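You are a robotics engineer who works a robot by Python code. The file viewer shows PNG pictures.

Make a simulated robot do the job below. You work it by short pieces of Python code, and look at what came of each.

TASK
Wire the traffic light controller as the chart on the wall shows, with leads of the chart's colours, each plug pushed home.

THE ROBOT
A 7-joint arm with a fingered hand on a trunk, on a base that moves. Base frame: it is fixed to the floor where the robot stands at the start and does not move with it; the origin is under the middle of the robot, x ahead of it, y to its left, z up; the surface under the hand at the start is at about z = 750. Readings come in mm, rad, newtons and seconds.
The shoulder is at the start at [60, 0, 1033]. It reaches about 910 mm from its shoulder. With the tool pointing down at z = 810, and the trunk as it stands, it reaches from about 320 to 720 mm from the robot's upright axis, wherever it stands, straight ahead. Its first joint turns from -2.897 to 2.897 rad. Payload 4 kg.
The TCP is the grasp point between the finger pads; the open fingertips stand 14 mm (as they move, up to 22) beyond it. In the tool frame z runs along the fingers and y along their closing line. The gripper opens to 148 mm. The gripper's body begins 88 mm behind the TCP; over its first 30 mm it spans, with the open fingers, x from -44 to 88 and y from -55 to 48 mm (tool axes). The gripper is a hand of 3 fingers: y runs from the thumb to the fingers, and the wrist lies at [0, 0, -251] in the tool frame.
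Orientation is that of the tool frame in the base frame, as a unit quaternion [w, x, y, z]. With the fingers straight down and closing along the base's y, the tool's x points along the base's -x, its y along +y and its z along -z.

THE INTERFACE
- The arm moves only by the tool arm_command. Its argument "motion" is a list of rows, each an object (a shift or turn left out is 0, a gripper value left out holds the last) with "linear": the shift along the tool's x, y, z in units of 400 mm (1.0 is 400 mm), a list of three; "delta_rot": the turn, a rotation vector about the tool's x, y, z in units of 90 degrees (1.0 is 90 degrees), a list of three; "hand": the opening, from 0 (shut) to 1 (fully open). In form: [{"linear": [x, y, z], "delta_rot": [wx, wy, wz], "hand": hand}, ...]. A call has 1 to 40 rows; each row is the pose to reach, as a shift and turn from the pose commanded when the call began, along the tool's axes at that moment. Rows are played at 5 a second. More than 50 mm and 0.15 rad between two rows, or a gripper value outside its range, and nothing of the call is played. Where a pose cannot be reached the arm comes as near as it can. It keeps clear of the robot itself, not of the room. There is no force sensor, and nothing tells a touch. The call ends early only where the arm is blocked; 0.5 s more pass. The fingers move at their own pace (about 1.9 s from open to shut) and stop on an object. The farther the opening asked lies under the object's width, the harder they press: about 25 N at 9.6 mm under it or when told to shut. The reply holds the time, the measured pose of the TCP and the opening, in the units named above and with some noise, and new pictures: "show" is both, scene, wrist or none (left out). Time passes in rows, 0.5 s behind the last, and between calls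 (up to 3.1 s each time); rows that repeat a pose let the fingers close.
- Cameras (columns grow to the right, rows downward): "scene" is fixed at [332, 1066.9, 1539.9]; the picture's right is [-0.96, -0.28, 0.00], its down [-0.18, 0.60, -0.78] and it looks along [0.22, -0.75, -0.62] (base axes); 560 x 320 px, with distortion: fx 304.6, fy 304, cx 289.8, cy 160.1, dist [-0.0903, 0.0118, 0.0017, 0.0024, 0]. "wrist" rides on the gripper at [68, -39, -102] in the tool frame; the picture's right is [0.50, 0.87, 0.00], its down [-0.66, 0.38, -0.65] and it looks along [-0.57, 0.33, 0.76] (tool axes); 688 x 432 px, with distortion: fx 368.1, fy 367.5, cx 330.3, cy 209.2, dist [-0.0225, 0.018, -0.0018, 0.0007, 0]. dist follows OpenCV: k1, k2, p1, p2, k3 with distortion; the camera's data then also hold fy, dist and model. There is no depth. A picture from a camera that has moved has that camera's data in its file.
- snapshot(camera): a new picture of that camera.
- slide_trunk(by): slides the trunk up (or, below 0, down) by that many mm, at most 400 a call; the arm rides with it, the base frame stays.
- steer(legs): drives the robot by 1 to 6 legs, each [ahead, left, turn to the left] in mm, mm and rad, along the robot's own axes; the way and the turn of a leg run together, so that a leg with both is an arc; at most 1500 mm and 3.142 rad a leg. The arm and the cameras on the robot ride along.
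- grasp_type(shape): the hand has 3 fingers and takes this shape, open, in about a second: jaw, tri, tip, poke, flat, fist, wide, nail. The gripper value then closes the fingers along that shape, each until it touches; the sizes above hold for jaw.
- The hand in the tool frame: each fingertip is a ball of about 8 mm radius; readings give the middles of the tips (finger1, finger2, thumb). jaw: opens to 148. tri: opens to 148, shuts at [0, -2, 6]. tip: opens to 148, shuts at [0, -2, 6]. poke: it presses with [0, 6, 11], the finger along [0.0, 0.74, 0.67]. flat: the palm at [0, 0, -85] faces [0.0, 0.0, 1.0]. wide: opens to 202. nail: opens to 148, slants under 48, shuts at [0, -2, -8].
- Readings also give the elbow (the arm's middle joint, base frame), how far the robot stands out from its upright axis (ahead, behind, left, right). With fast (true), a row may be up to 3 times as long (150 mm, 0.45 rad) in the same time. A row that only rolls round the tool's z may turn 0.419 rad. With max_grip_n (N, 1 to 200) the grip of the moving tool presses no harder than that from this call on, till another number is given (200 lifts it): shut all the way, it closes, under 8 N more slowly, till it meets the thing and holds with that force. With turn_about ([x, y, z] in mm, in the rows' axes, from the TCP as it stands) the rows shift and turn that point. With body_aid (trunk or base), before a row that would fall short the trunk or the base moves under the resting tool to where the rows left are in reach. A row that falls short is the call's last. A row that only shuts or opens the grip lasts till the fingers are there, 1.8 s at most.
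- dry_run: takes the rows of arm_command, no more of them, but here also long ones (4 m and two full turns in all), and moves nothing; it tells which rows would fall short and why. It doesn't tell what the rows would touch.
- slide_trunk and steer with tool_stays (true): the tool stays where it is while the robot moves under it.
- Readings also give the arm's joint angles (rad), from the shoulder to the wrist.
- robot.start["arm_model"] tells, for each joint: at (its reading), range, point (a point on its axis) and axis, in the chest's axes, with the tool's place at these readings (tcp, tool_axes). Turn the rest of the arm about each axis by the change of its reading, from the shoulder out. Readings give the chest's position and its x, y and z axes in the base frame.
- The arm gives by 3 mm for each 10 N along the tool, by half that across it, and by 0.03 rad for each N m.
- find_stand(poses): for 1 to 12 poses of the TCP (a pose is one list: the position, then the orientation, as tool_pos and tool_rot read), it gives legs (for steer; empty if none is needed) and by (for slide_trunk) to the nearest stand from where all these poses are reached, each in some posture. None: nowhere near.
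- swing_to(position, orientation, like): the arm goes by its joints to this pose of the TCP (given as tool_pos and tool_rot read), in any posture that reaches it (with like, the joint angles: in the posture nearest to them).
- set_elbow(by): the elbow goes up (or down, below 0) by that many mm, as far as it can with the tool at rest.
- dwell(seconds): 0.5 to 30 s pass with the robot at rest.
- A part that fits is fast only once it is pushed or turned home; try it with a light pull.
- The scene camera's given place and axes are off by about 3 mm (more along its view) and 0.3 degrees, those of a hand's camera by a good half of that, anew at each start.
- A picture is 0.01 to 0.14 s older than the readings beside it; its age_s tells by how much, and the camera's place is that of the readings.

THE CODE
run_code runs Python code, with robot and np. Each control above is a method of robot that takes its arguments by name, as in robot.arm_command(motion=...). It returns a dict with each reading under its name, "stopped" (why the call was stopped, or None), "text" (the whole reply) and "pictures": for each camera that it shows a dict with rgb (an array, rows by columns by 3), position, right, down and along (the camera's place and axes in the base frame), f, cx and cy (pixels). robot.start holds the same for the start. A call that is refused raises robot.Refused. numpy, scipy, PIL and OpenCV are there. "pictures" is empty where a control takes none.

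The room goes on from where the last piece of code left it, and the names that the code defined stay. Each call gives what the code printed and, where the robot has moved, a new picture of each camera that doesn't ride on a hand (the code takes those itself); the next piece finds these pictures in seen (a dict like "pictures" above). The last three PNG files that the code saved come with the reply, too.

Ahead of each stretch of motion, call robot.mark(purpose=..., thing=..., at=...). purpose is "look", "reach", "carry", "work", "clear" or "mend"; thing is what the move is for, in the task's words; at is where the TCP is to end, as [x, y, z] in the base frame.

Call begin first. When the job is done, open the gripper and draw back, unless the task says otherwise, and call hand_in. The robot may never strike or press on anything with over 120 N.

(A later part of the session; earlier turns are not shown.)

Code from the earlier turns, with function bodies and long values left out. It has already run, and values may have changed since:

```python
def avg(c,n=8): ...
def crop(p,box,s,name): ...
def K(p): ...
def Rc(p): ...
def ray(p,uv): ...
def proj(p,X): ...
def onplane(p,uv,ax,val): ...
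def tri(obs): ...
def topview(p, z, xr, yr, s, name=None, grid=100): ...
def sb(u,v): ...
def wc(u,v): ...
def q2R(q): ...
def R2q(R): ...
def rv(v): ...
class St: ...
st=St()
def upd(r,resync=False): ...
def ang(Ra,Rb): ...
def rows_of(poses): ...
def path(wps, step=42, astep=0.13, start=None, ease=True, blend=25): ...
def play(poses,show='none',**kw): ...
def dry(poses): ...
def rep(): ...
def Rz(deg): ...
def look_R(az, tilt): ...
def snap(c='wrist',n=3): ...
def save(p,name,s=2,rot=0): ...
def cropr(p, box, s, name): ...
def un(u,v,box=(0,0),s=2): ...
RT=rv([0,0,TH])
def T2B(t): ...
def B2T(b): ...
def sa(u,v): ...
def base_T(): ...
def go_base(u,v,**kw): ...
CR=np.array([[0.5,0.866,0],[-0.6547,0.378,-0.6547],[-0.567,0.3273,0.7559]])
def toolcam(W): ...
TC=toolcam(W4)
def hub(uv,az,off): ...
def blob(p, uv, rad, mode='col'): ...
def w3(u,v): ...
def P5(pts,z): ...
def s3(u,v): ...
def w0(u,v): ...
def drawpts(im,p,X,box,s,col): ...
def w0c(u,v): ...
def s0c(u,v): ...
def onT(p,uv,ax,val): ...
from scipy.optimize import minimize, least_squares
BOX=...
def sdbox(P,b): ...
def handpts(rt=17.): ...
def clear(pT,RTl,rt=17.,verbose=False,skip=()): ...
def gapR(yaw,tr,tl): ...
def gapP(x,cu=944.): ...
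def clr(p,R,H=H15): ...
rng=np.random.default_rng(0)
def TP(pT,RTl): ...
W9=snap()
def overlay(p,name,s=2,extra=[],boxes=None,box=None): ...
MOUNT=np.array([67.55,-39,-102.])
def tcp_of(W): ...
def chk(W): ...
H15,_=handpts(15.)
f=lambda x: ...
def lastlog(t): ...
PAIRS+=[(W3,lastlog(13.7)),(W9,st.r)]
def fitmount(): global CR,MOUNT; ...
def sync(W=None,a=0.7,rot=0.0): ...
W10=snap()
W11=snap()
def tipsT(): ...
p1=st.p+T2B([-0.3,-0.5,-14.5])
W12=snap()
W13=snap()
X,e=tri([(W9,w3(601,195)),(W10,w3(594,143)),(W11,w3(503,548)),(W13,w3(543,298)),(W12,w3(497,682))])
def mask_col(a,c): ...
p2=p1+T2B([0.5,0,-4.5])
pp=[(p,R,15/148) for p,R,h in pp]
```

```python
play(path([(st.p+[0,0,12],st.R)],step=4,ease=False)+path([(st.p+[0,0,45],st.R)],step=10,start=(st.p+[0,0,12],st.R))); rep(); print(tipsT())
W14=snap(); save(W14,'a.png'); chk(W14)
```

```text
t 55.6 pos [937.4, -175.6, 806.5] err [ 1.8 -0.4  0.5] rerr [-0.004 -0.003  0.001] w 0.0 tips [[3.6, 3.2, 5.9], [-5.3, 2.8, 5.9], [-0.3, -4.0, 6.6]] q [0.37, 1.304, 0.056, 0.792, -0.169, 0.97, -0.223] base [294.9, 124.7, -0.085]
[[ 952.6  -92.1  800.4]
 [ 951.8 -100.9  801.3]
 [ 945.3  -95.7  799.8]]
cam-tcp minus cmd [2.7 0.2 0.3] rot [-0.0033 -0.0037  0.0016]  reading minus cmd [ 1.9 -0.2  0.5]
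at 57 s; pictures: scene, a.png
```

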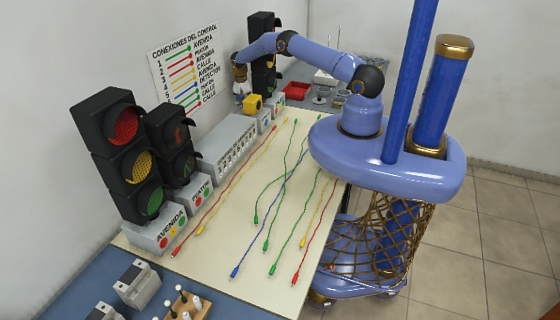

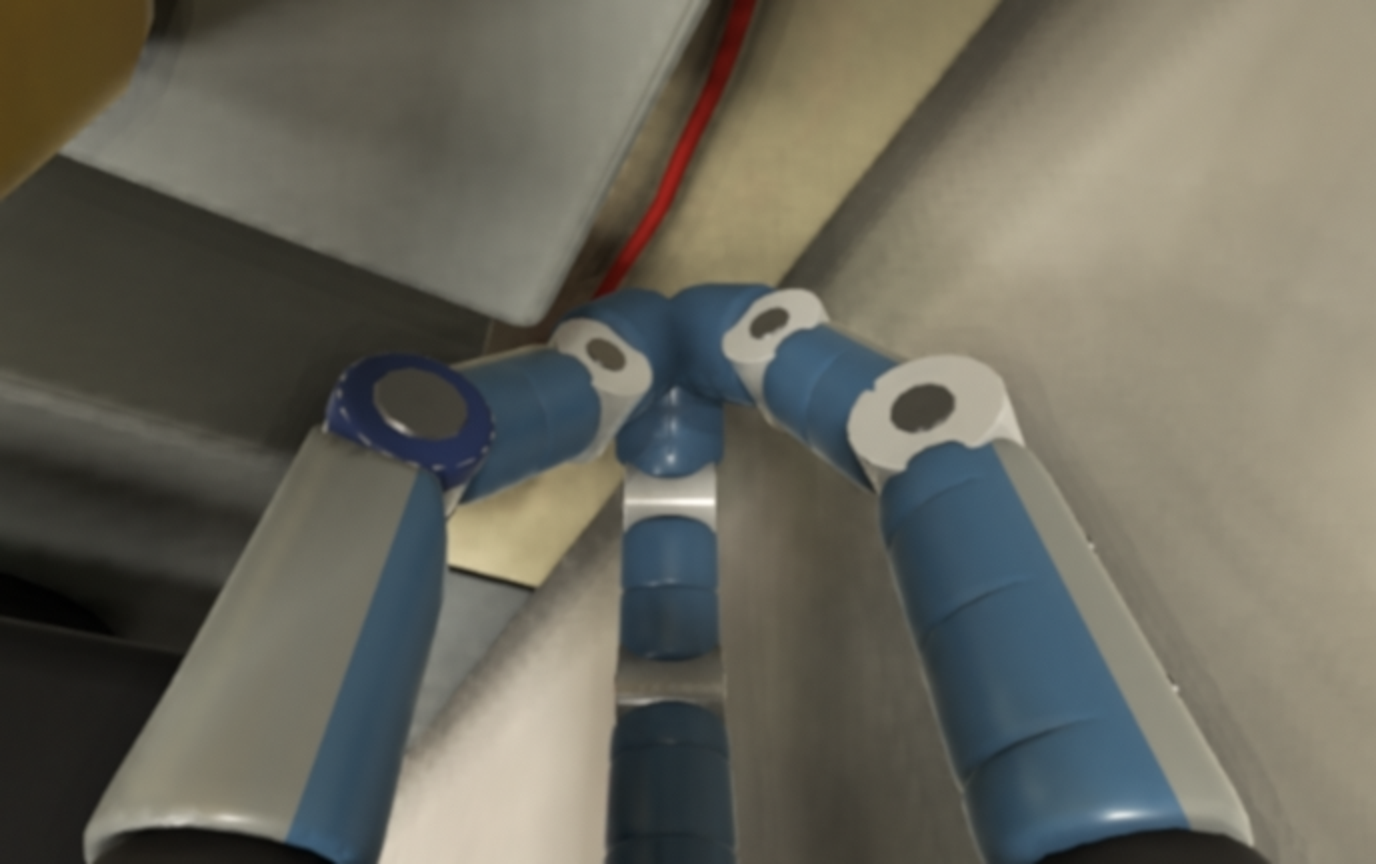

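```python
TC['position']=MOUNT.copy(); TC['right'],TC['down'],TC['along']=CR
print(hub((921,406),30,9),hub((768,322),30,9),hub((419,403),-90,10.5),hub((605,354),-90,9))
# thumb width from picture: silhouette of the proximal link
H4,_=handpts(4.)
def ext(sign,H,rt,cu=947.5,m=1.0):
    bb=None
    for k in range(8):
        x0=np.array([-94,-2,2.5,6,0.])+rng.normal(size=5)*[3,6,1,2,0.3]
        f=lambda x:sign*x[0]+20*max(0,m-clr(*gapP(x,cu),H))+max(0,abs(x[4])-3)*20
        r=minimize(f,x0,method='Nelder-Mead',options=dict(maxfev=900,initial_simplex=np.vstack([x0,x0+np.diag([3,6,1,3,1])])))
        if bb is None or r.fun<bb.fun: bb=r
    print(sign,bb.x.round(1),clear(*gapP(bb.x,cu),rt,True)); return bb.x
xa=ext(1,H4,4); xb=ext(-1,H4,4); xc=ext(1,H15,15)
```

```text
[ 37.2 -40.3  85.1] [ 22.2 -12.3 108.3] [ 36.8 -41.2  83. ] [ 15.3 -15.4 106.9]
1 [-104.8  -11.2    2.1    9.     0. ] [(1.0, 'calle', 'th'), (1.0, 'calleH', 'palm'), (1.0, 'wall', 'palm'), (1.5, 'det', 'cam'), (2.3, 'det', 'th'), (4.7, 'wall', 'wrist'), (8.1, 'det', 'palm'), (9.5, 'wall', 'f1')]
-1 [-86.3  -1.1   1.6   1.3  -0.8] [(1.0, 'head', 'cam'), (1.0, 'wall', 'palm'), (1.1, 'det', 'th'), (1.2, 'calleH', 'wrist'), (3.0, 'calleH', 'palm'), (3.4, 'wall', 'wrist'), (10.0, 'calle', 'th'), (13.2, 'det', 'cam')]
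1 [-104.2  -10.7    3.6    8.8    2.7] [(1.0, 'calleH', 'palm'), (1.0, 'det', 'cam'), (1.0, 'wall', 'palm'), (1.1, 'calle', 'th'), (2.2, 'det', 'th'), (4.9, 'wall', 'f1'), (7.5, 'det', 'palm'), (9.0, 'wall', 'wrist')]
at 57 s; pictures: none, as the robot has not moved
```

```python
def cordline(W,c,rows,x0,x1,z=752):
    m=mask_col(W['rgb'],c); pts=[]
    for r_ in rows:
        w=np.clip(m[r_,x0:x1]-0.1,0,None)
        if w.sum()>0.2: pts.append((x0+(w*np.arange(x1-x0)).sum()/w.sum(),r_))
    return onT(W,pts,2,z)[:,:2].round(1).tolist()
print(cordline(W14,'red',range(2,147,12),280,400))
st.p=st.p+T2B([1.8,0.5,-0.4]); st.R=rv(T2B([-0.0035,-0.003,0.0015]))@st.R
def gp(x,z): 
    p,R=gapP(x,947.5); return TP(p+[0,0,z-758],R)
xA=[-102.5,-9.5,3.4,8.2,2.0]; xB=[-87.5,-1.5,1.9,2.0,0.0]
for t in np.linspace(0,1,5):
    x=np.array(xA)*(1-t)+np.array(xB)*t; print(clear(*gapP(x,947.5),10,True)[:3])
robot.mark(purpose='mend',thing='the red lead behind the controller: draw its plug towards the slot',at=gp(xB,760)[0].tolist())
pp=path([gp(xA,775),gp(xA,759.5)],step=10); pp=[(p,R,15/148) for p,R,h in pp]
play(pp); rep(); print(tipsT())
play([(st.p,st.R,3.5/148)]*3); rep(); print(tipsT())
play(path([gp(xB,759.0)],step=5,astep=0.04)); rep(); print(tipsT())
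play(path([gp(xB,770)],step=5,ease=False)); play(path([gp([-92,-3,2.4,5,0],803)],step=10)); rep(); print(tipsT())
W15=snap(); save(W15,'a.png'); chk(W15); print(cordline(W15,'red',range(2,147,12),280,400))
```

```text
[[942.9, -51.4], [943.9, -55.5], [944.7, -60.0], [945.5, -64.6], [946.1, -69.7], [946.5, -75.1], [946.9, -80.8], [947.5, -86.6], [948.4, -92.7], [948.4, -99.5], [948.1, -107.0], [947.6, -115.0], [946.7, -123.6]]
[(1.1, 'calleH', 'palm'), (1.3, 'wall', 'palm'), (2.0, 'det', 'cam')]
[(1.1, 'calleH', 'palm'), (1.2, 'wall', 'palm'), (1.9, 'det', 'th')]
[(1.2, 'wall', 'palm'), (1.5, 'calleH', 'palm'), (1.8, 'det', 'th')]
[(1.0, 'wall', 'palm'), (1.6, 'det', 'th'), (2.2, 'calleH', 'palm')]
[(0.8, 'wall', 'palm'), (1.1, 'det', 'th'), (1.7, 'head', 'cam')]
t 59.3 pos [936.7, -183.0, 766.4] err [-0.3 -0.7  1. ] rerr [0.006 0.008 0.001] w 14.5 tips [[12.7, 7.4, 5.8], [-12.9, 8.5, 5.1], [-0.2, -14.9, 5.9]] q [0.356, 1.391, 0.014, 0.745, -0.159, 0.915, -0.103] base [294.9, 124.7, -0.085]
[[ 958.6  -91.9  759.6]
 [ 955.4 -117.   763.6]
 [ 934.5 -101.   759.5]]
t 60.4 pos [935.5, -182.2, 765.7] err [-1.5  0.1  0.3] rerr [0.006 0.011 0.005] w 5.0 tips [[5.7, 2.5, 3.6], [-4.9, 1.4, 3.6], [0.0, -6.5, 4.1]] q [0.356, 1.393, 0.016, 0.744, -0.159, 0.918, -0.105] base [294.9, 124.7, -0.085]
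[[ 951.2  -96.9  761.6]
 [ 948.4 -107.1  762.9]
 [ 941.4 -101.2  761.2]]
t 62.2 pos [936.1, -167.9, 766.1] err [-0.3 -0.   1.1] rerr [ 0.002  0.004 -0.002] w 3.1 tips [[8.3, 5.7, 6.9], [-7.8, 5.0, 6.4], [0.4, -9.2, 5.7]] q [0.398, 1.431, 0.099, 0.656, -0.138, 1.019, -0.29] base [294.9, 124.7, -0.085]
[[953.1 -79.4 759.1]
 [952.  -95.5 760.1]
 [938.  -86.9 760.1]]
t 64.7 pos [935.0, -172.6, 809.1] err [-1.  -0.6  0.1] rerr [ 0.005  0.002 -0.004] w 5.0 tips [[8.3, 5.7, 6.9], [-7.8, 5.0, 6.4], [0.4, -9.2, 5.7]] q [0.379, 1.292, 0.065, 0.805, -0.152, 0.983, -0.229] base [294.9, 124.7, -0.085]
[[ 952.8  -84.7  801.8]
 [ 951.1 -100.7  803.6]
 [ 937.4  -91.7  803. ]]
cam-tcp minus cmd [-0.8  0.3  1. ] rot [ 0.004   0.0007 -0.0046]  reading minus cmd [-0.9 -0.6  0.1]
[[942.7, -46.8], [943.6, -51.1], [944.4, -55.6], [945.1, -60.4], [945.6, -65.5], [945.9, -71.1], [946.1, -76.9], [946.4, -83.0], [947.0, -89.2], [947.1, -96.1], [946.4, -103.7], [945.3, -111.9]]
at 65 s; pictures: scene, a.png
```

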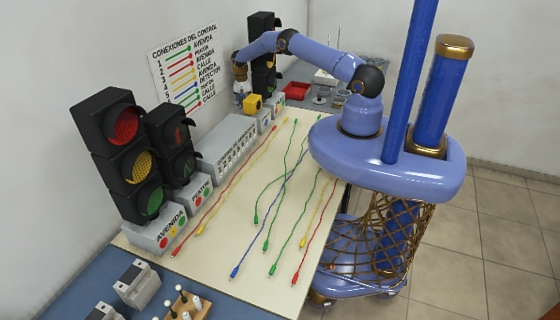

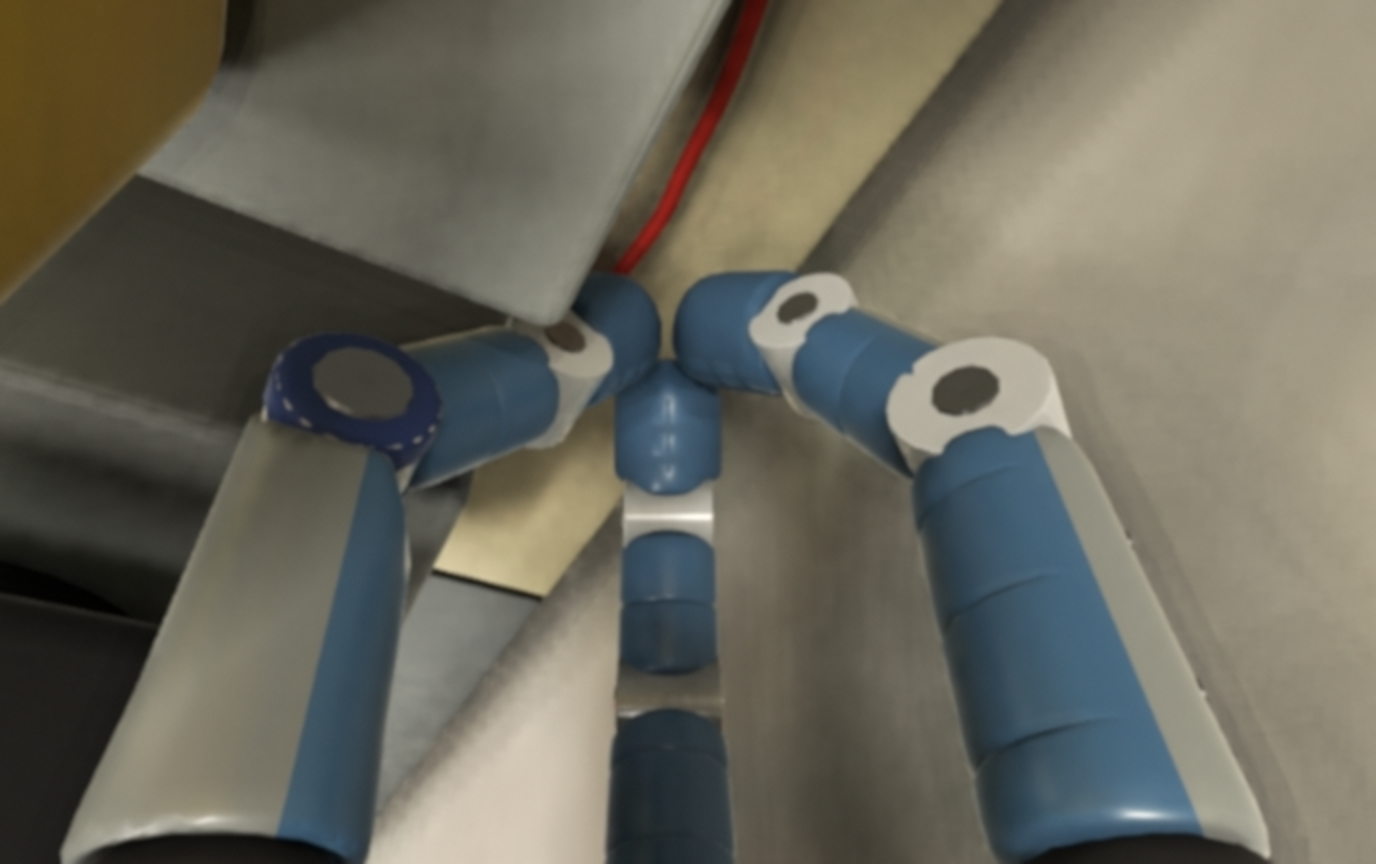

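```python
xA=[-103,-9.5,3.0,8.2,0.0]; xB=[-87,-1.5,1.9,2.0,-0.3]
print(clear(*gapP(xA,947.5),4,True)[:3],clear(*gapP(xB,947.5),4,True)[:3])
def stroke(first=False):
    pp=path([gp(xA,771)],step=10,astep=0.06,ease=first)
    pp+=path([gp(xA,758.5)],step=6,start=pp[-1][:2],ease=False)
    pp=[(p,R,0.0) for p,R,h in pp]; play(pp); print(tipsT().tolist(),np.round(st.mp-st.p,1))
    pp=path([gp(xB,758.3)],step=5,astep=0.04,ease=False); play(pp); print(tipsT().tolist(),np.round(st.mp-st.p,1))
    play(path([gp(xB,770)],step=8,ease=False))
stroke(True); stroke()
play(path([gp([-92,-3,2.4,5,0],850)],step=20)); rep()
W16=snap(); save(W16,'a.png'); chk(W16); print(cordline(W16,'red',range(2,147,12),280,400))
```

```text
[(0.1, 'calleH', 'palm'), (1.6, 'calle', 'th'), (2.3, 'det', 'cam')] [(0.6, 'det', 'th'), (1.1, 'wall', 'palm'), (1.4, 'head', 'cam')]
[[950.7, -98.5, 758.4], [949.6, -107.9, 760.7], [942.5, -102.3, 759.8]] [-0.3  0.4  1.2]
[[949.1, -84.2, 759.3], [949.4, -93.8, 760.7], [941.5, -89.2, 760.5]] [-1.2 -1.9  1.9]
[[950.0, -98.9, 760.4], [949.0, -108.3, 762.7], [941.8, -102.7, 761.9]] [-1.  -0.   3.2]
[[949.9, -84.3, 760.4], [950.2, -94.0, 761.8], [942.3, -89.3, 761.6]] [-0.4 -2.1  3. ]
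t 74.3 pos [935.9, -171.9, 856.9] err [-0.1  0.1  0.9] rerr [0.005 0.005 0.003] w 0.1 tips [[4.9, 2.8, 6.8], [-4.8, 3.4, 5.8], [-0.4, -4.6, 5.6]] q [0.38, 1.204, 0.065, 0.834, -0.143, 1.044, -0.244] base [294.9, 124.7, -0.085]
cam-tcp minus cmd [-1.  -0.4  1.1] rot [0.006  0.0032 0.0018]  reading minus cmd [-0.1  0.1  0.9]
[[941.9, -63.2], [942.8, -69.0], [943.3, -75.2], [943.7, -81.8], [944.1, -88.7], [944.6, -95.9], [945.0, -103.4], [945.0, -111.6], [945.1, -120.2], [945.9, -128.8], [946.6, -138.0], [947.6, -147.6]]
at 74 s; pictures: scene, a.png
```

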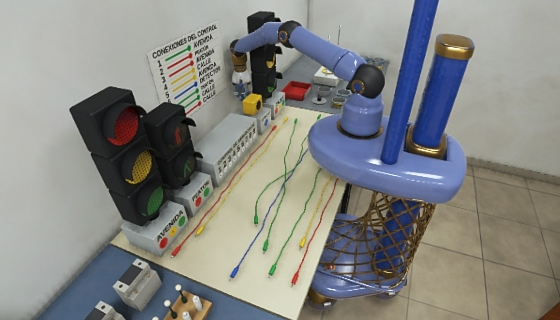

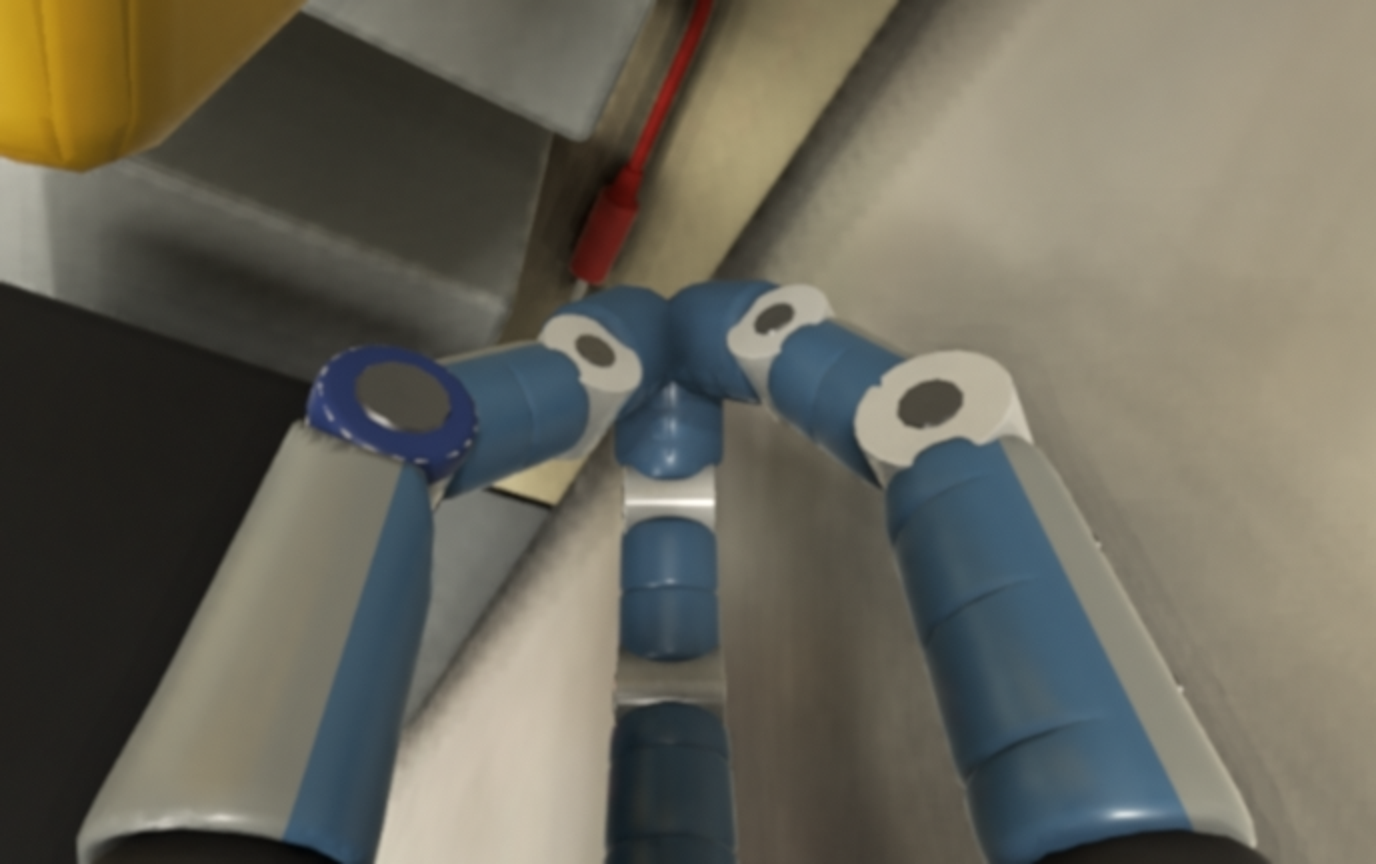

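```python
PAIRS.append((W16,st.r))
crop(W16,(270,65,340,155),12,'a.png')
print(onT(W16,[w3(633,170),w3(621,200),w3(589,277)],2,756).round(1))
```

```text
[[ 944.6 -108.6  756. ]
 [ 945.6 -118.7  756. ]
 [ 947.9 -147.9  756. ]]
at 74 s; pictures: a.png
```

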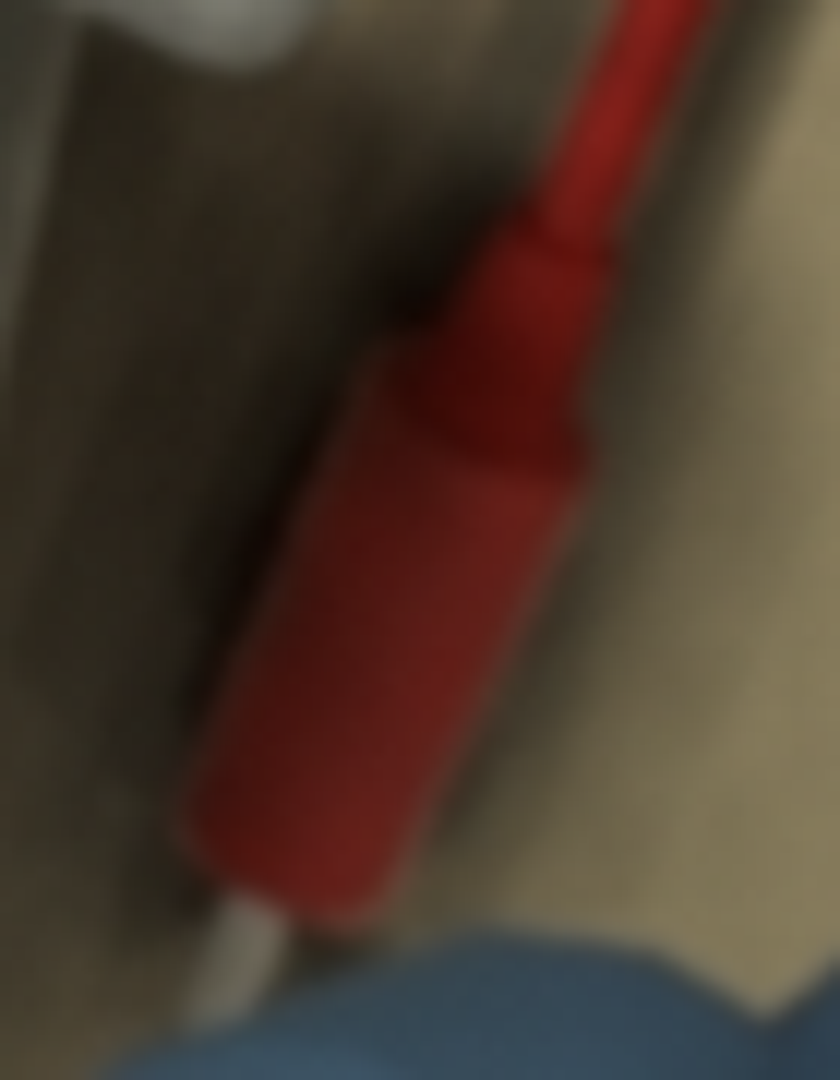

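```python
PAIRS and fitmount()
xA=[-103,-9.5,4.0,8.2,2.0]
print(clear(*gapP(xA,947.5),19.5,True)[:5])
robot.mark(purpose='reach',thing='the red lead behind the controller, at its plug',at=gp(xA,759.5)[0].tolist())
pp=path([gp(xA,800),gp(xA,772),gp(xA,759.3)],step=14); pp=[(p,R,23/148) for p,R,h in pp]
print([clear(B2T(p),RT.T@R,19.5) for p,R,h in pp])
play(pp); rep(); print(tipsT())
play([(st.p,st.R,0.0)]*3,max_grip_n=6); rep(); print(tipsT())
```

```text
[(0.1, 'calleH', 'palm'), (1.0, 'calle', 'th'), (1.6, 'det', 'cam'), (2.4, 'det', 'th'), (2.4, 'wall', 'palm')]
[1.8, 1.7, 1.5, 0.6, 0.2, 0.1, 0.1, 0.1]
t 76.3 pos [935.4, -182.2, 768.1] err [-1.5  0.6  2.9] rerr [ 0.002  0.017 -0.001] w 22.0 tips [[16.8, 9.2, 6.1], [-16.4, 10.1, 5.1], [0.2, -20.0, 6.6]] q [0.361, 1.377, 0.035, 0.766, -0.19, 0.908, -0.086] base [294.9, 124.7, -0.085]
[[ 959.7  -87.5  760.5]
 [ 955.1 -120.   766. ]
 [ 928.2  -99.3  760.1]]
t 78.2 pos [935.5, -182.2, 768.1] err [-1.4  0.6  2.9] rerr [ 0.002  0.017 -0.001] w 0.0 tips [[5.7, 2.6, 8.4], [-3.5, 3.8, 6.8], [0.2, -4.4, 6.9]] q [0.361, 1.377, 0.035, 0.766, -0.192, 0.908, -0.086] base [294.9, 124.7, -0.085]
[[ 951.6  -97.7  759.2]
 [ 951.2 -106.6  762.1]
 [ 943.7 -101.7  760.9]]
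at 78 s; pictures: scene
```

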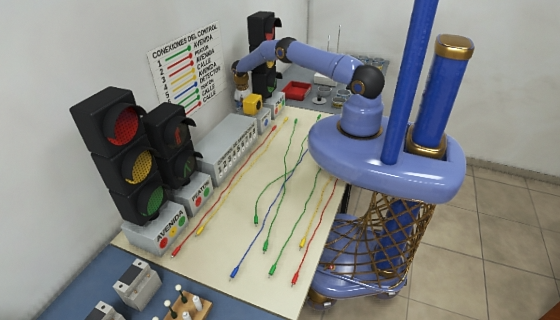

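```python
robot.mark(purpose='mend',thing='the red lead behind the controller: draw its plug to the slot',at=gp(xB,760)[0].tolist())
xB=[-86.5,-1.5,1.9,2.0,-0.3]
play(path([gp(xB,758.3)],step=5,astep=0.04,ease=False),max_grip_n=200); rep(); print(tipsT().tolist())
play(path([gp(xB,772)],step=8,ease=False)+path([gp([-92,-3,2.4,5,0],835)],step=20,start=gp(xB,772))); rep()
W17=snap(); save(W17,'a.png'); chk(W17); print(cordline(W17,'red',range(2,147,12),280,400))
```

```text
t 79.9 pos [935.5, -169.1, 766.5] err [-0.7 -2.3  2.2] rerr [-0.004  0.001 -0.006] w 0.0 tips [[4.8, 3.7, 7.0], [-3.4, 3.7, 6.0], [0.4, -3.4, 6.2]] q [0.405, 1.414, 0.12, 0.688, -0.169, 1.002, -0.269] base [294.8, 124.7, -0.085]
[[950.6, -84.2, 759.5], [950.3, -92.3, 760.8], [943.3, -88.3, 760.2]]
t 81.8 pos [936.3, -171.7, 841.0] err [0.3 0.3 0. ] rerr [ 0.006  0.003 -0.003] w 0.0 tips [[5.5, 3.1, 7.4], [-3.0, 3.4, 5.6], [-0.3, -3.4, 5.7]] q [0.391, 1.229, 0.094, 0.829, -0.176, 1.026, -0.223] base [294.9, 124.7, -0.085]
cam-tcp minus cmd [ 0.4 -0.4  1.7] rot [ 0.0047  0.0008 -0.0027]  reading minus cmd [0.3 0.4 0. ]
[[946.1, -57.2], [946.5, -62.7], [946.8, -68.6], [947.0, -74.7], [947.3, -81.2], [947.6, -87.9], [947.1, -95.3], [945.5, -103.8], [944.0, -112.5], [943.2, -121.3], [941.9, -130.7], [943.9, -139.1]]
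at 83 s; pictures: scene, a.png
```

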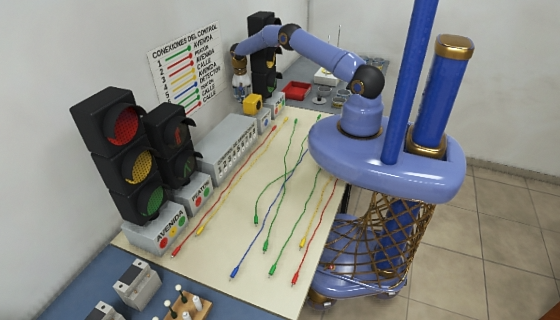

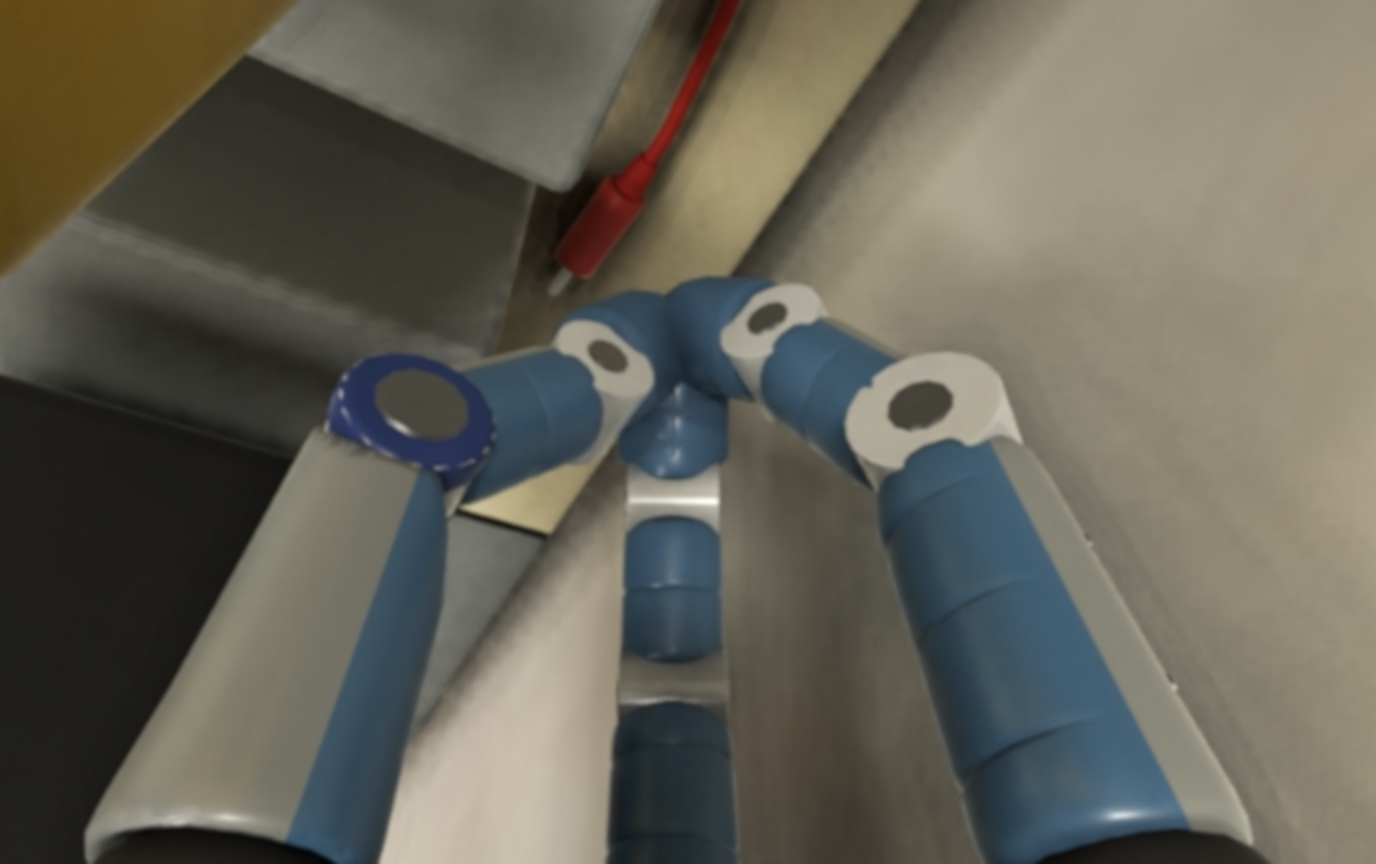

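```python
PAIRS.append((W17,st.r))
pl=onT(W17,[w3(649,159),w3(625,195),w3(574,266)],2,756.5); print(pl.round(1))
def gp2(x,z,cu):
    p,R=gapP(x,cu); return TP(p+[0,0,z-758],R)
xA=[-103.5,-9.5,2.0,8.4,0.0]; xB=[-87,-1.5,1.5,2.2,0]
print(clear(*gapP(xA,944)+np.array([0,0],object),4,True)[:3] if False else clear(gapP(xA,944)[0]+[0,0,11],gapP(xA,944)[1],4,True)[:3],clear(gapP(xB,946)[0]+[0,0,11],gapP(xB,946)[1],4,True)[:3])
play(path([gp2(xA,785,944),gp2(xA,769,944)],step=12)); rep(); print(tipsT().tolist())
play(path([gp2(xB,769.6,946.5)],step=5,astep=0.04,ease=False)); rep(); print(tipsT().tolist())
play(path([gp2(xB,782,946.5)],step=8,ease=False)+path([gp([-92,-3,2.4,5,0],830)],step=20,start=gp2(xB,782,946.5))); rep()
W18=snap(); save(W18,'a.png'); chk(W18)
```

```text
[[ 945.6  -96.9  756.5]
 [ 944.4 -109.   756.5]
 [ 940.7 -136.2  756.5]]
[(-1.5, 'calleH', 'palm'), (0.7, 'calle', 'th'), (4.4, 'wall', 'palm')] [(0.8, 'det', 'th'), (1.0, 'head', 'cam'), (1.6, 'wall', 'palm')]
t 87.3 pos [931.4, -182.7, 776.7] err [-0.2  0.1  1.8] rerr [ 0.001  0.024 -0.   ] w 0.0 tips [[5.8, 2.9, 6.9], [-2.8, 2.5, 4.8], [-0.5, -2.9, 4.8]] q [0.353, 1.377, 0.023, 0.73, -0.19, 0.983, -0.087] base [294.9, 124.7, -0.085]
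[[947.5, -98.3, 769.1], [945.7, -106.3, 772.4], [940.7, -103.2, 771.9]]
t 89.0 pos [934.7, -166.5, 776.9] err [-0.8  0.8  1.3] rerr [0.001 0.004 0.001] w 0.0 tips [[5.8, 2.9, 6.9], [-2.8, 2.5, 4.8], [-0.5, -2.9, 4.8]] q [0.401, 1.396, 0.115, 0.688, -0.161, 1.03, -0.278] base [294.8, 124.7, -0.085]
[[948.7, -80.6, 769.9], [948.0, -89.1, 772.3], [942.7, -86.7, 772.1]]
t 90.9 pos [934.5, -170.9, 836.0] err [-1.5  1.1  0. ] rerr [ 0.007 -0.001  0.   ] w 0.0 tips [[5.8, 2.9, 6.9], [-2.8, 2.5, 4.8], [-0.5, -2.9, 4.8]] q [0.389, 1.234, 0.089, 0.836, -0.171, 1.011, -0.227] base [294.9, 124.7, -0.085]
cam-tcp minus cmd [0.1 1.3 0.8] rot [ 0.0053 -0.0005 -0.0006]  reading minus cmd [-1.6  1.   0. ]
at 93 s; pictures: scene, a.png
```

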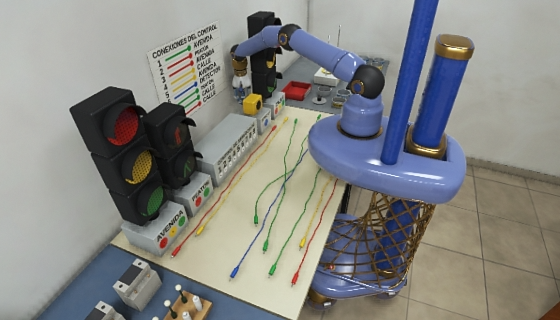

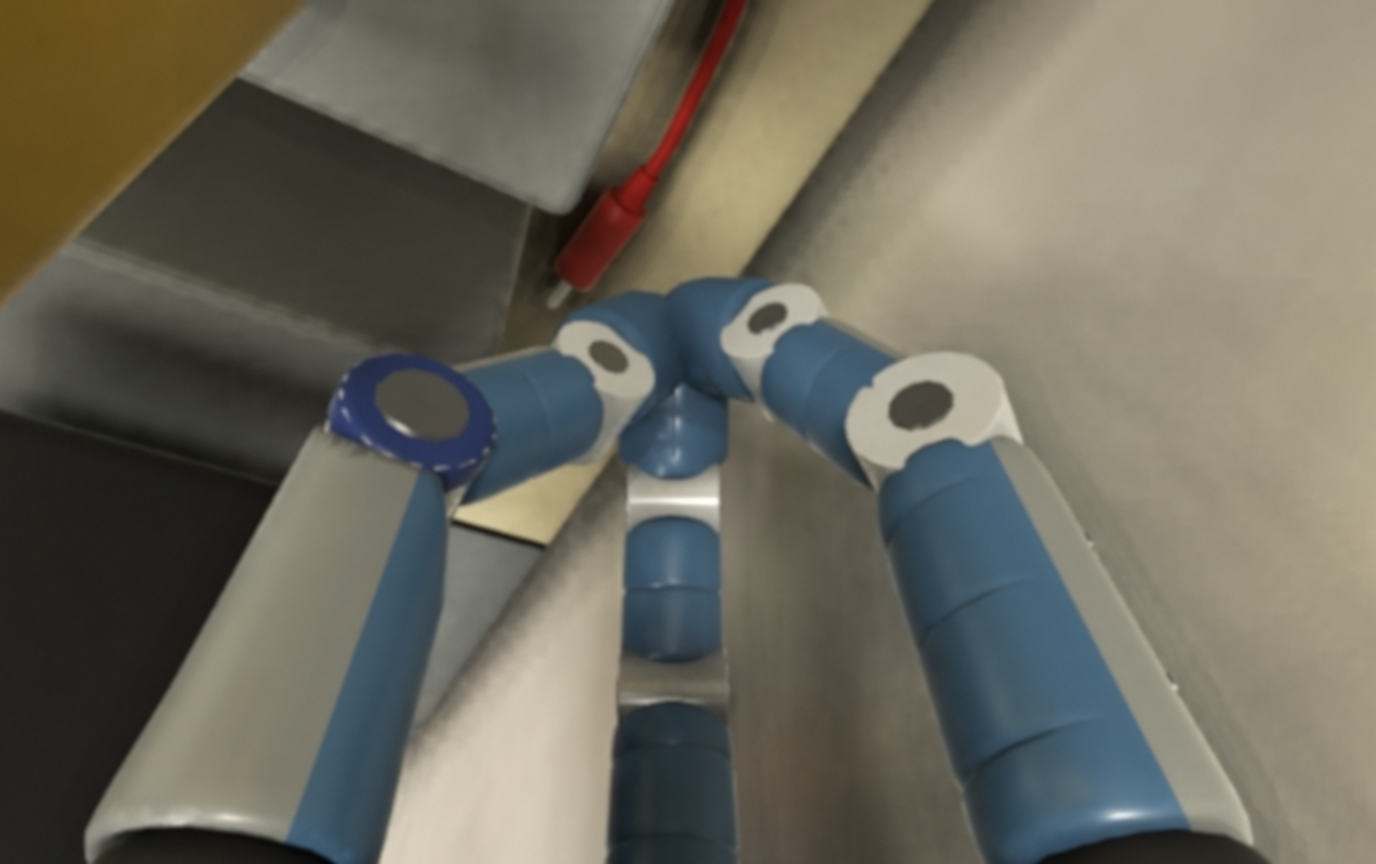

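```python
PAIRS.append((W18,st.r))
BOX['calleH']=([832,-239,855],[912,-120,1235])
print(onT(W18,[w3(650,171),w3(625,207),w3(573,278)],2,757).round(1))
xA=[-99.5,-7,2.0,8.0,0.0]; xB=[-87,-2.5,1.7,2.6,0]
for x,cu in ((xA,945.5),(xB,947)): print(clear(gapP(x,cu)[0]+[0,0,7],gapP(x,cu)[1],4,True)[:3])
play(path([gp2(xA,782,945.5),gp2(xA,764.5,945.5)],step=12)); rep(); print(tipsT().tolist())
play(path([gp2(xB,764.5,947)],step=4.5,astep=0.04,ease=False)); rep(); print(tipsT().tolist())
play(path([gp2(xB,780,947)],step=8,ease=False)+path([gp([-92,-3,2.4,5,0],822)],step=20,start=gp2(xB,780,947))); rep()
W19=snap(); save(W19,'a.png'); chk(W19)
```

```text
[[ 945.8  -95.   757. ]
 [ 944.4 -107.   757. ]
 [ 940.8 -134.   757. ]]
[(-0.4, 'calleH', 'palm'), (2.0, 'det', 'th'), (3.0, 'wall', 'palm')]
[(-0.4, 'det', 'th'), (0.9, 'wall', 'palm'), (1.6, 'calleH', 'palm')]
t 96.4 pos [932.9, -178.1, 772.8] err [-0.5  0.9  2.4] rerr [0.002 0.008 0.003] w 0.0 tips [[4.6, 3.0, 6.8], [-2.3, 4.8, 5.0], [-0.5, -2.9, 4.8]] q [0.354, 1.374, 0.031, 0.752, -0.188, 0.949, -0.129] base [294.9, 124.7, -0.085]
[[948.4, -94.5, 765.6], [949.3, -101.3, 768.4], [941.9, -98.6, 768.0]]
t 97.7 pos [934.1, -167.0, 770.8] err [-1.9  0.3  0.3] rerr [-0.001  0.002 -0.   ] w 0.0 tips [[6.6, 3.2, 8.0], [-4.1, 4.4, 7.0], [0.1, -3.1, 6.5]] q [0.396, 1.401, 0.103, 0.696, -0.155, 1.007, -0.255] base [294.9, 124.7, -0.085]
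[[948.7, -80.5, 762.6], [949.4, -91.2, 764.1], [942.0, -86.7, 764.2]]
t 99.7 pos [934.0, -172.3, 830.8] err [-2.  -0.3  2.8] rerr [ 0.002  0.002 -0.004] w 0.0 tips [[5.9, 3.3, 6.8], [-4.7, 3.5, 5.8], [0.2, -3.9, 6.0]] q [0.387, 1.251, 0.08, 0.819, -0.168, 1.011, -0.225] base [294.9, 124.7, -0.085]
cam-tcp minus cmd [ 0.4 -0.4  1.6] rot [ 0.0021  0.0016 -0.0041]  reading minus cmd [-1.9 -0.4  2.8]
at 101 s; pictures: scene, a.png
```

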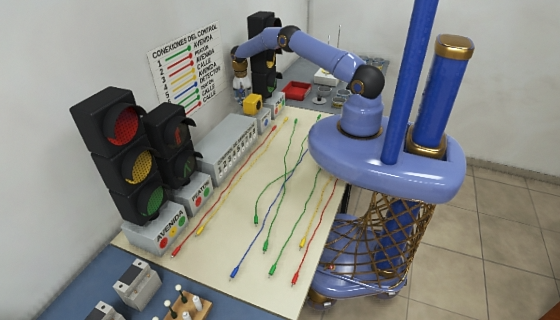

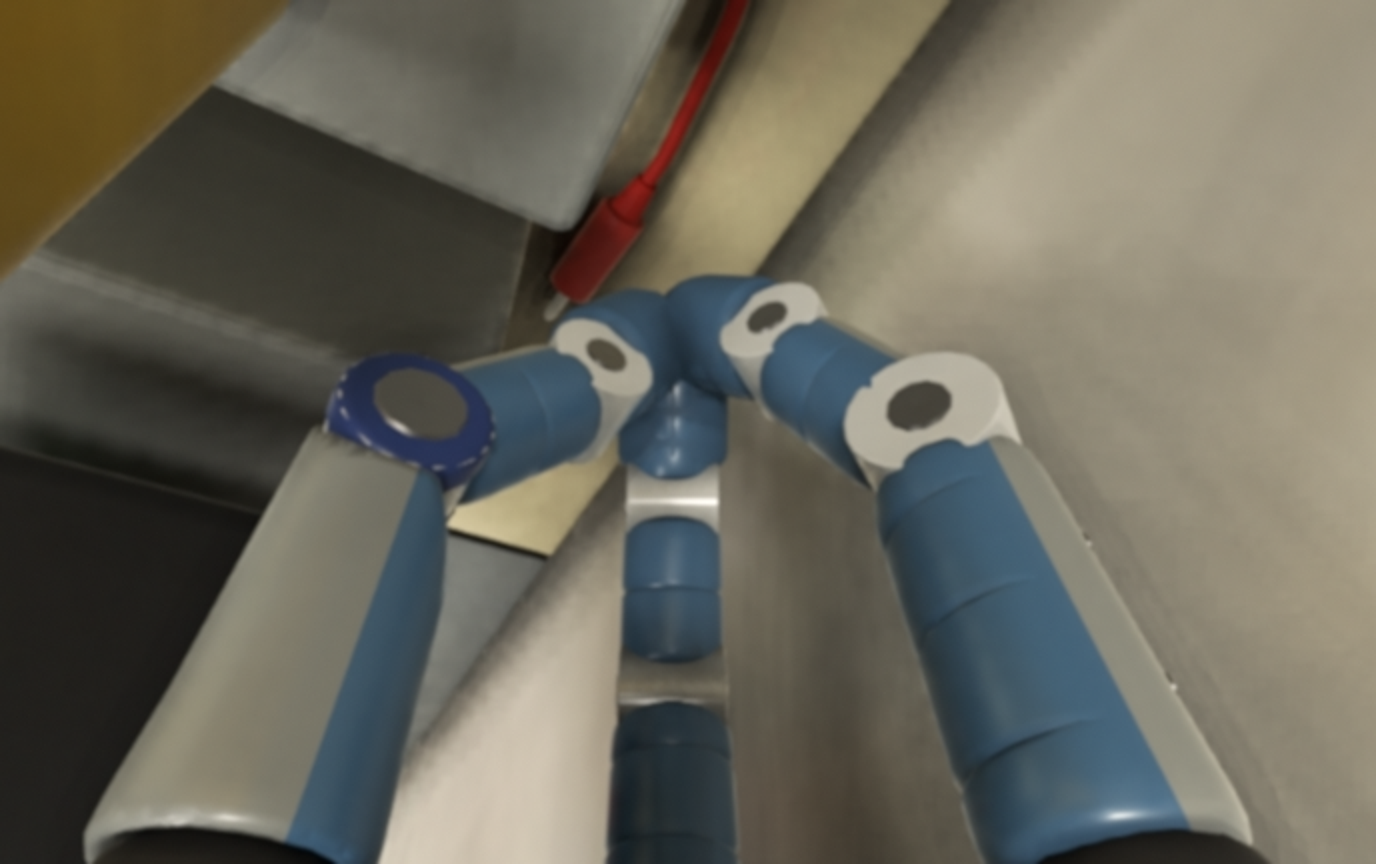

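```python
PAIRS.append((W19,st.r))
pl=onT(W19,[w3(646,182),w3(621,219),w3(569,292)],2,757); print(pl.round(1))
def H_closed():
    H,nm=handpts(4.); H=H.copy()
    for n in ('f1','f2','th'):
        i=np.where(nm==n)[0]
        e=H[i[0],:2]/np.linalg.norm(H[i[0],:2])
        for j in i:
            z=H[j,2]; r_=np.interp(z,[-88,-41,-13,6],[35,37.5,20,4]); H[j,:2]=e*r_
            if n=='th': H[j,3]-=1
    return H
HC=H_closed()
def ext2(sign,H,cu,dz,m=1.5):
    bb=None
    for k in range(8):
        x0=np.array([-94-sign*10,-2-sign*6,2.5,6+sign*4,0.])+rng.normal(size=5)*[3,6,1,2,0.3]
        def f(x):
            p,R=gapP(x,cu); return sign*x[0]+20*max(0,m-clr(p+[0,0,dz],R,H))+max(0,abs(x[4])-0.3)*20
        r=minimize(f,x0,method='Nelder-Mead',options=dict(maxfev=900,initial_simplex=np.vstack([x0,x0+np.diag([3,6,1,3,1])])))
        if bb is None or r.fun<bb.fun: bb=r
    print(sign,bb.x.round(1),round(bb.fun*sign,1)); return bb.x
xA=ext2(1,HC,943.5,11); xB=ext2(-1,HC,946,11,1.0)
for t in np.linspace(0,1,7):
    x=xA*(1-t)+xB*t; p,R=gapP(x,943.5+2.5*t); print(round(clr(p+[0,0,11],R,HC),1),end=' ')
print([round(clr(gapP(xA,943.5)[0]+[0,0,z],gapP(xA,943.5)[1],HC),1) for z in range(11,70,10)])
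```

```text
[[ 944.7  -96.6  757. ]
 [ 943.5 -108.6  757. ]
 [ 940.1 -135.9  757. ]]
1 [-104.8   -7.9    0.5   13.4    0.3] -104.8
-1 [-85.2  -1.    1.2   1.6  -0. ] -85.2
1.5 1.7 1.8 1.7 1.4 1.2 1.0 [np.float64(1.5), np.float64(1.5), np.float64(1.5), np.float64(1.5), np.float64(1.5), np.float64(1.5)]
at 101 s; pictures: none, as the robot has not moved
```

```python
x1=[-95,-4,2.2,5.8,0.0]; x2=[-85.8,-1.2,1.5,1.9,0]; x3=[-103.5,-7.5,1.0,12.0,0.3]
play(path([gp2(x1,775,945.5),gp2(x1,758.3,945.5)],step=12)); print(tipsT().tolist(),np.round(st.mp-st.p,1))
play(path([gp2(x2,758.3,946.5)],step=4.5,astep=0.04,ease=False)); print(tipsT().tolist(),np.round(st.mp-st.p,1))
play(path([gp2(x2,779,946.3),gp2(x3,781,944),gp2(x3,767.5,944)],step=9,astep=0.06,ease=False,blend=3)); rep(); print(tipsT().tolist())
play(path([gp2(x2,768.5,946.3)],step=4.5,astep=0.04,ease=False)); rep(); print(tipsT().tolist())
play(path([gp2(x2,782,946.3)],step=8,ease=False)+path([gp([-92,-3,2.4,5,0],822)],step=20,start=gp2(x2,782,946.3))); rep()
W20=snap(); save(W20,'a.png'); chk(W20)
```

```text
[[947.3, -87.2, 761.2], [947.6, -96.3, 765.2], [941.3, -93.1, 763.7]] [-0.9  2.   4.7]
[[949.3, -81.5, 761.2], [950.5, -91.2, 762.3], [942.8, -86.4, 761.6]] [-0.3 -1.4  3.6]
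t 108.4 pos [930.9, -181.8, 777.3] err [-1.1  0.7  3.9] rerr [ 0.001  0.001 -0.002] w 0.0 tips [[6.6, 2.4, 6.7], [-3.8, 4.3, 5.9], [0.1, -4.2, 6.2]] q [0.312, 1.358, -0.024, 0.785, -0.211, 0.93, -0.065] base [294.9, 124.7, -0.085]
[[946.4, -96.9, 769.5], [946.9, -107.1, 772.5], [939.0, -102.3, 771.0]]
t 110.1 pos [933.7, -168.1, 774.9] err [-1.7 -2.   0.4] rerr [ 0.     0.008 -0.002] w 0.0 tips [[6.6, 2.4, 6.7], [-2.6, 4.0, 4.3], [0.6, -3.3, 5.2]] q [0.4, 1.401, 0.106, 0.681, -0.148, 1.035, -0.288] base [294.9, 124.7, -0.085]
[[947.3, -81.4, 768.0], [948.7, -90.6, 770.8], [941.5, -87.3, 769.6]]
t 111.9 pos [934.4, -171.5, 828.5] err [-1.6  0.5  0.5] rerr [0.    0.001 0.   ] w 0.0 tips [[6.6, 2.4, 6.7], [-2.6, 4.0, 4.3], [0.6, -3.3, 5.2]] q [0.384, 1.246, 0.073, 0.834, -0.162, 0.998, -0.227] base [294.9, 124.7, -0.085]
cam-tcp minus cmd [-0.5  1.2  1. ] rot [ 0.0016 -0.0013 -0.0003]  reading minus cmd [-1.6  0.4  0.5]
at 114 s; pictures: scene, a.png
```

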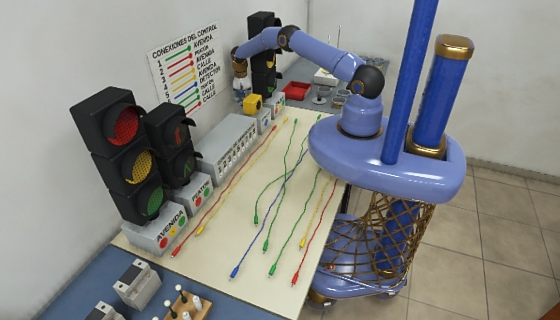

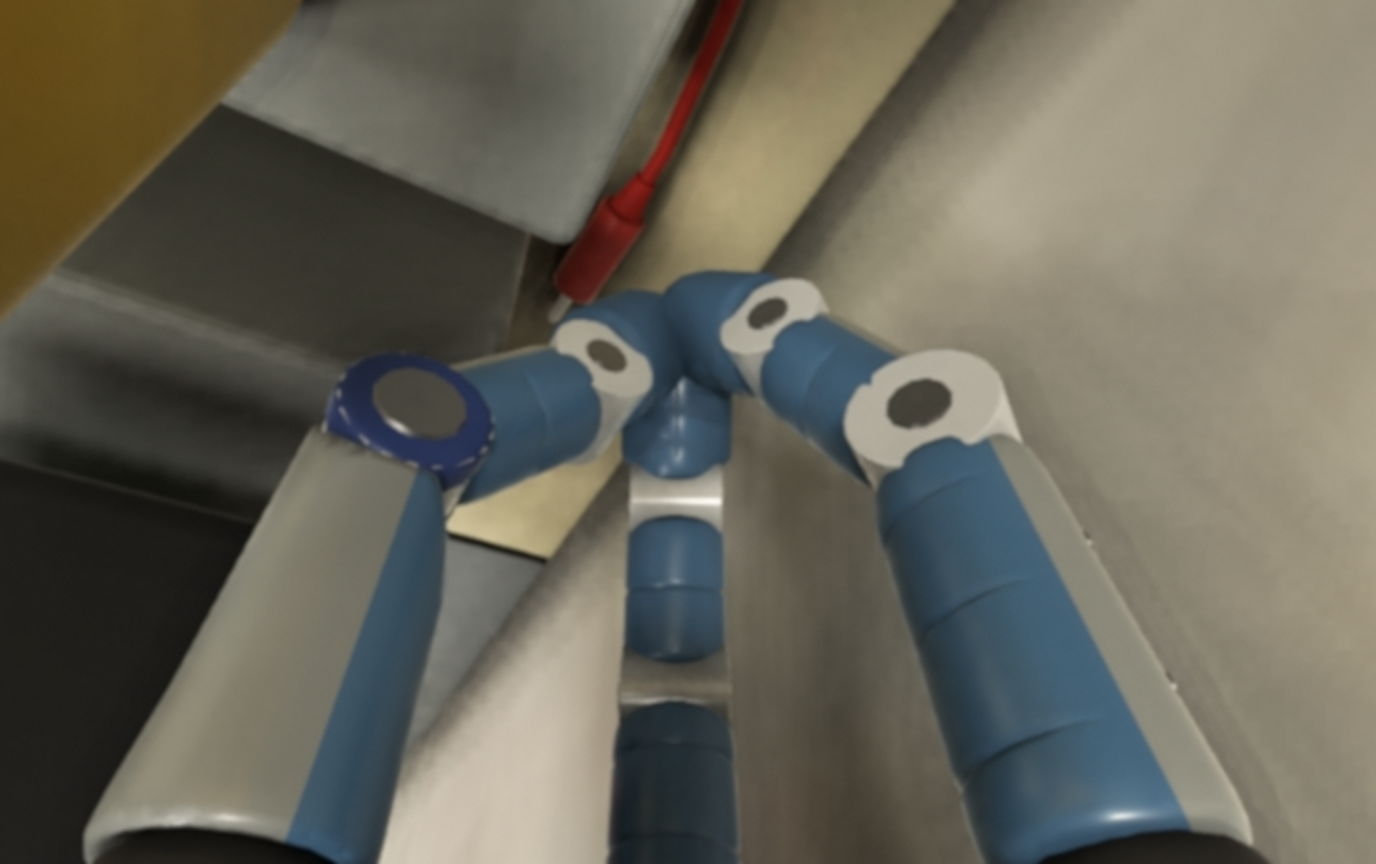

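```python
PAIRS.append((W20,st.r))
pl=onT(W20,[w3(646,182),w3(621,219),w3(571,293)],2,757); print(pl.round(1))
xP=[-99,-6,3.2,7.8,0.0]; cu=948
print(clear(*gapP(xP,cu),19.5,True)[:5])
robot.mark(purpose='reach',thing='the red lead behind the controller, at its plug',at=gp2(xP,759,cu)[0].tolist())
pp=path([gp2(xP,790,cu),gp2(xP,770,cu),gp2(xP,758.5,cu)],step=14); pp=[(p,R,25/148) for p,R,h in pp]
play(pp); rep(); print(tipsT().tolist())
for o in (18,13,8):
    play([(st.p,st.R,o/148)]*2); print(o,st.r['grip_width'],st.r['fingertips'],tipsT().tolist(),np.round(st.mp-st.p,1))
```

```text
[[ 943.9  -94.7  757. ]
 [ 942.8 -106.7  757. ]
 [ 940.2 -134.   757. ]]
[(-0.1, 'calleH', 'palm'), (1.4, 'det', 'th'), (2.6, 'wall', 'palm'), (2.8, 'det', 'cam'), (3.0, 'calle', 'th')]
t 115.8 pos [935.1, -177.4, 766.0] err [-0.7  1.4  1.6] rerr [-0.001  0.008  0.001] w 24.0 tips [[17.8, 10.0, 5.9], [-17.3, 8.7, 5.1], [-0.5, -20.7, 5.4]] q [0.354, 1.374, 0.028, 0.775, -0.176, 0.906, -0.148] base [294.9, 124.7, -0.085]
[[958.9, -81.1, 758.4], [954.0, -115.5, 763.8], [926.5, -96.2, 759.4]]
18 17.2 [[10.4, 5.7, 3.3], [-9.5, 6.3, 3.0], [0.6, -12.7, 4.1]] [[953.1, -87.7, 760.9], [951.7, -107.3, 763.9], [933.9, -95.7, 760.3]] [-1.3  1.4  0.8]
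13 13.8 [[8.1, 5.1, 4.5], [-8.1, 6.2, 4.0], [-0.1, -12.3, 4.9]] [[952.2, -90.1, 760.0], [951.7, -106.1, 762.7], [934.1, -96.6, 759.6]] [-1.4  1.4  0.8]
8 11.5 [[7.2, 3.9, 3.1], [-7.9, 6.1, 3.7], [-0.1, -10.6, 4.6]] [[950.9, -90.8, 761.6], [951.6, -105.9, 763.2], [935.8, -96.8, 760.2]] [-1.4  1.3  1. ]
at 119 s; pictures: scene
```

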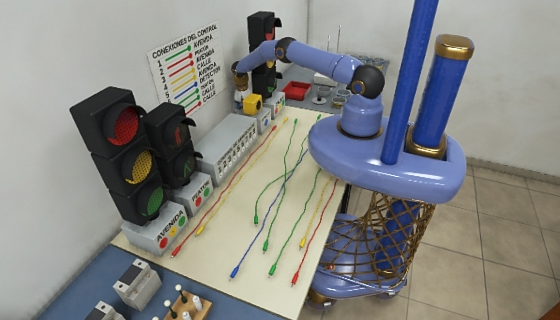

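```python
robot.mark(purpose='carry',thing='the red lead behind the controller',at=gp([-91,-3,2.4,5,0],810)[0].tolist())
xQ=[-88.5,-2,2.2,3.0,0]
play(path([gp2(xQ,759,947.5)],step=4,astep=0.04,ease=False)); print(st.r['grip_width'],st.r['fingertips'],tipsT().tolist(),np.round(st.mp-st.p,1))
play(path([gp2(xQ,775,947.5)],step=5,ease=False)+path([gp([-91,-3,2.4,4.5,0],810)],step=10,start=gp2(xQ,775,947.5))); rep()
W21=snap(); save(W21,'a.png'); chk(W21)
```

```text
8.7 [[6.1, 3.9, 5.0], [-7.6, 5.0, 4.2], [0.1, -9.3, 4.2]] [[950.6, -83.4, 760.4], [951.2, -97.1, 762.0], [937.2, -88.9, 761.1]] [-1.  -0.8  0.6]
t 122.0 pos [935.6, -171.4, 816.2] err [-0.5 -0.3  0.2] rerr [-0.002  0.007  0.003] w 7.9 tips [[10.2, 6.0, 6.1], [-11.3, 6.0, 5.9], [0.1, -11.8, 5.2]] q [0.382, 1.285, 0.073, 0.794, -0.157, 1.005, -0.236] base [294.9, 124.7, -0.085]
cam-tcp minus cmd [0.8 0.6 0.6] rot [-0.0022  0.0043  0.0032]  reading minus cmd [-0.4 -0.3  0.2]
at 122 s; pictures: scene, a.png
```

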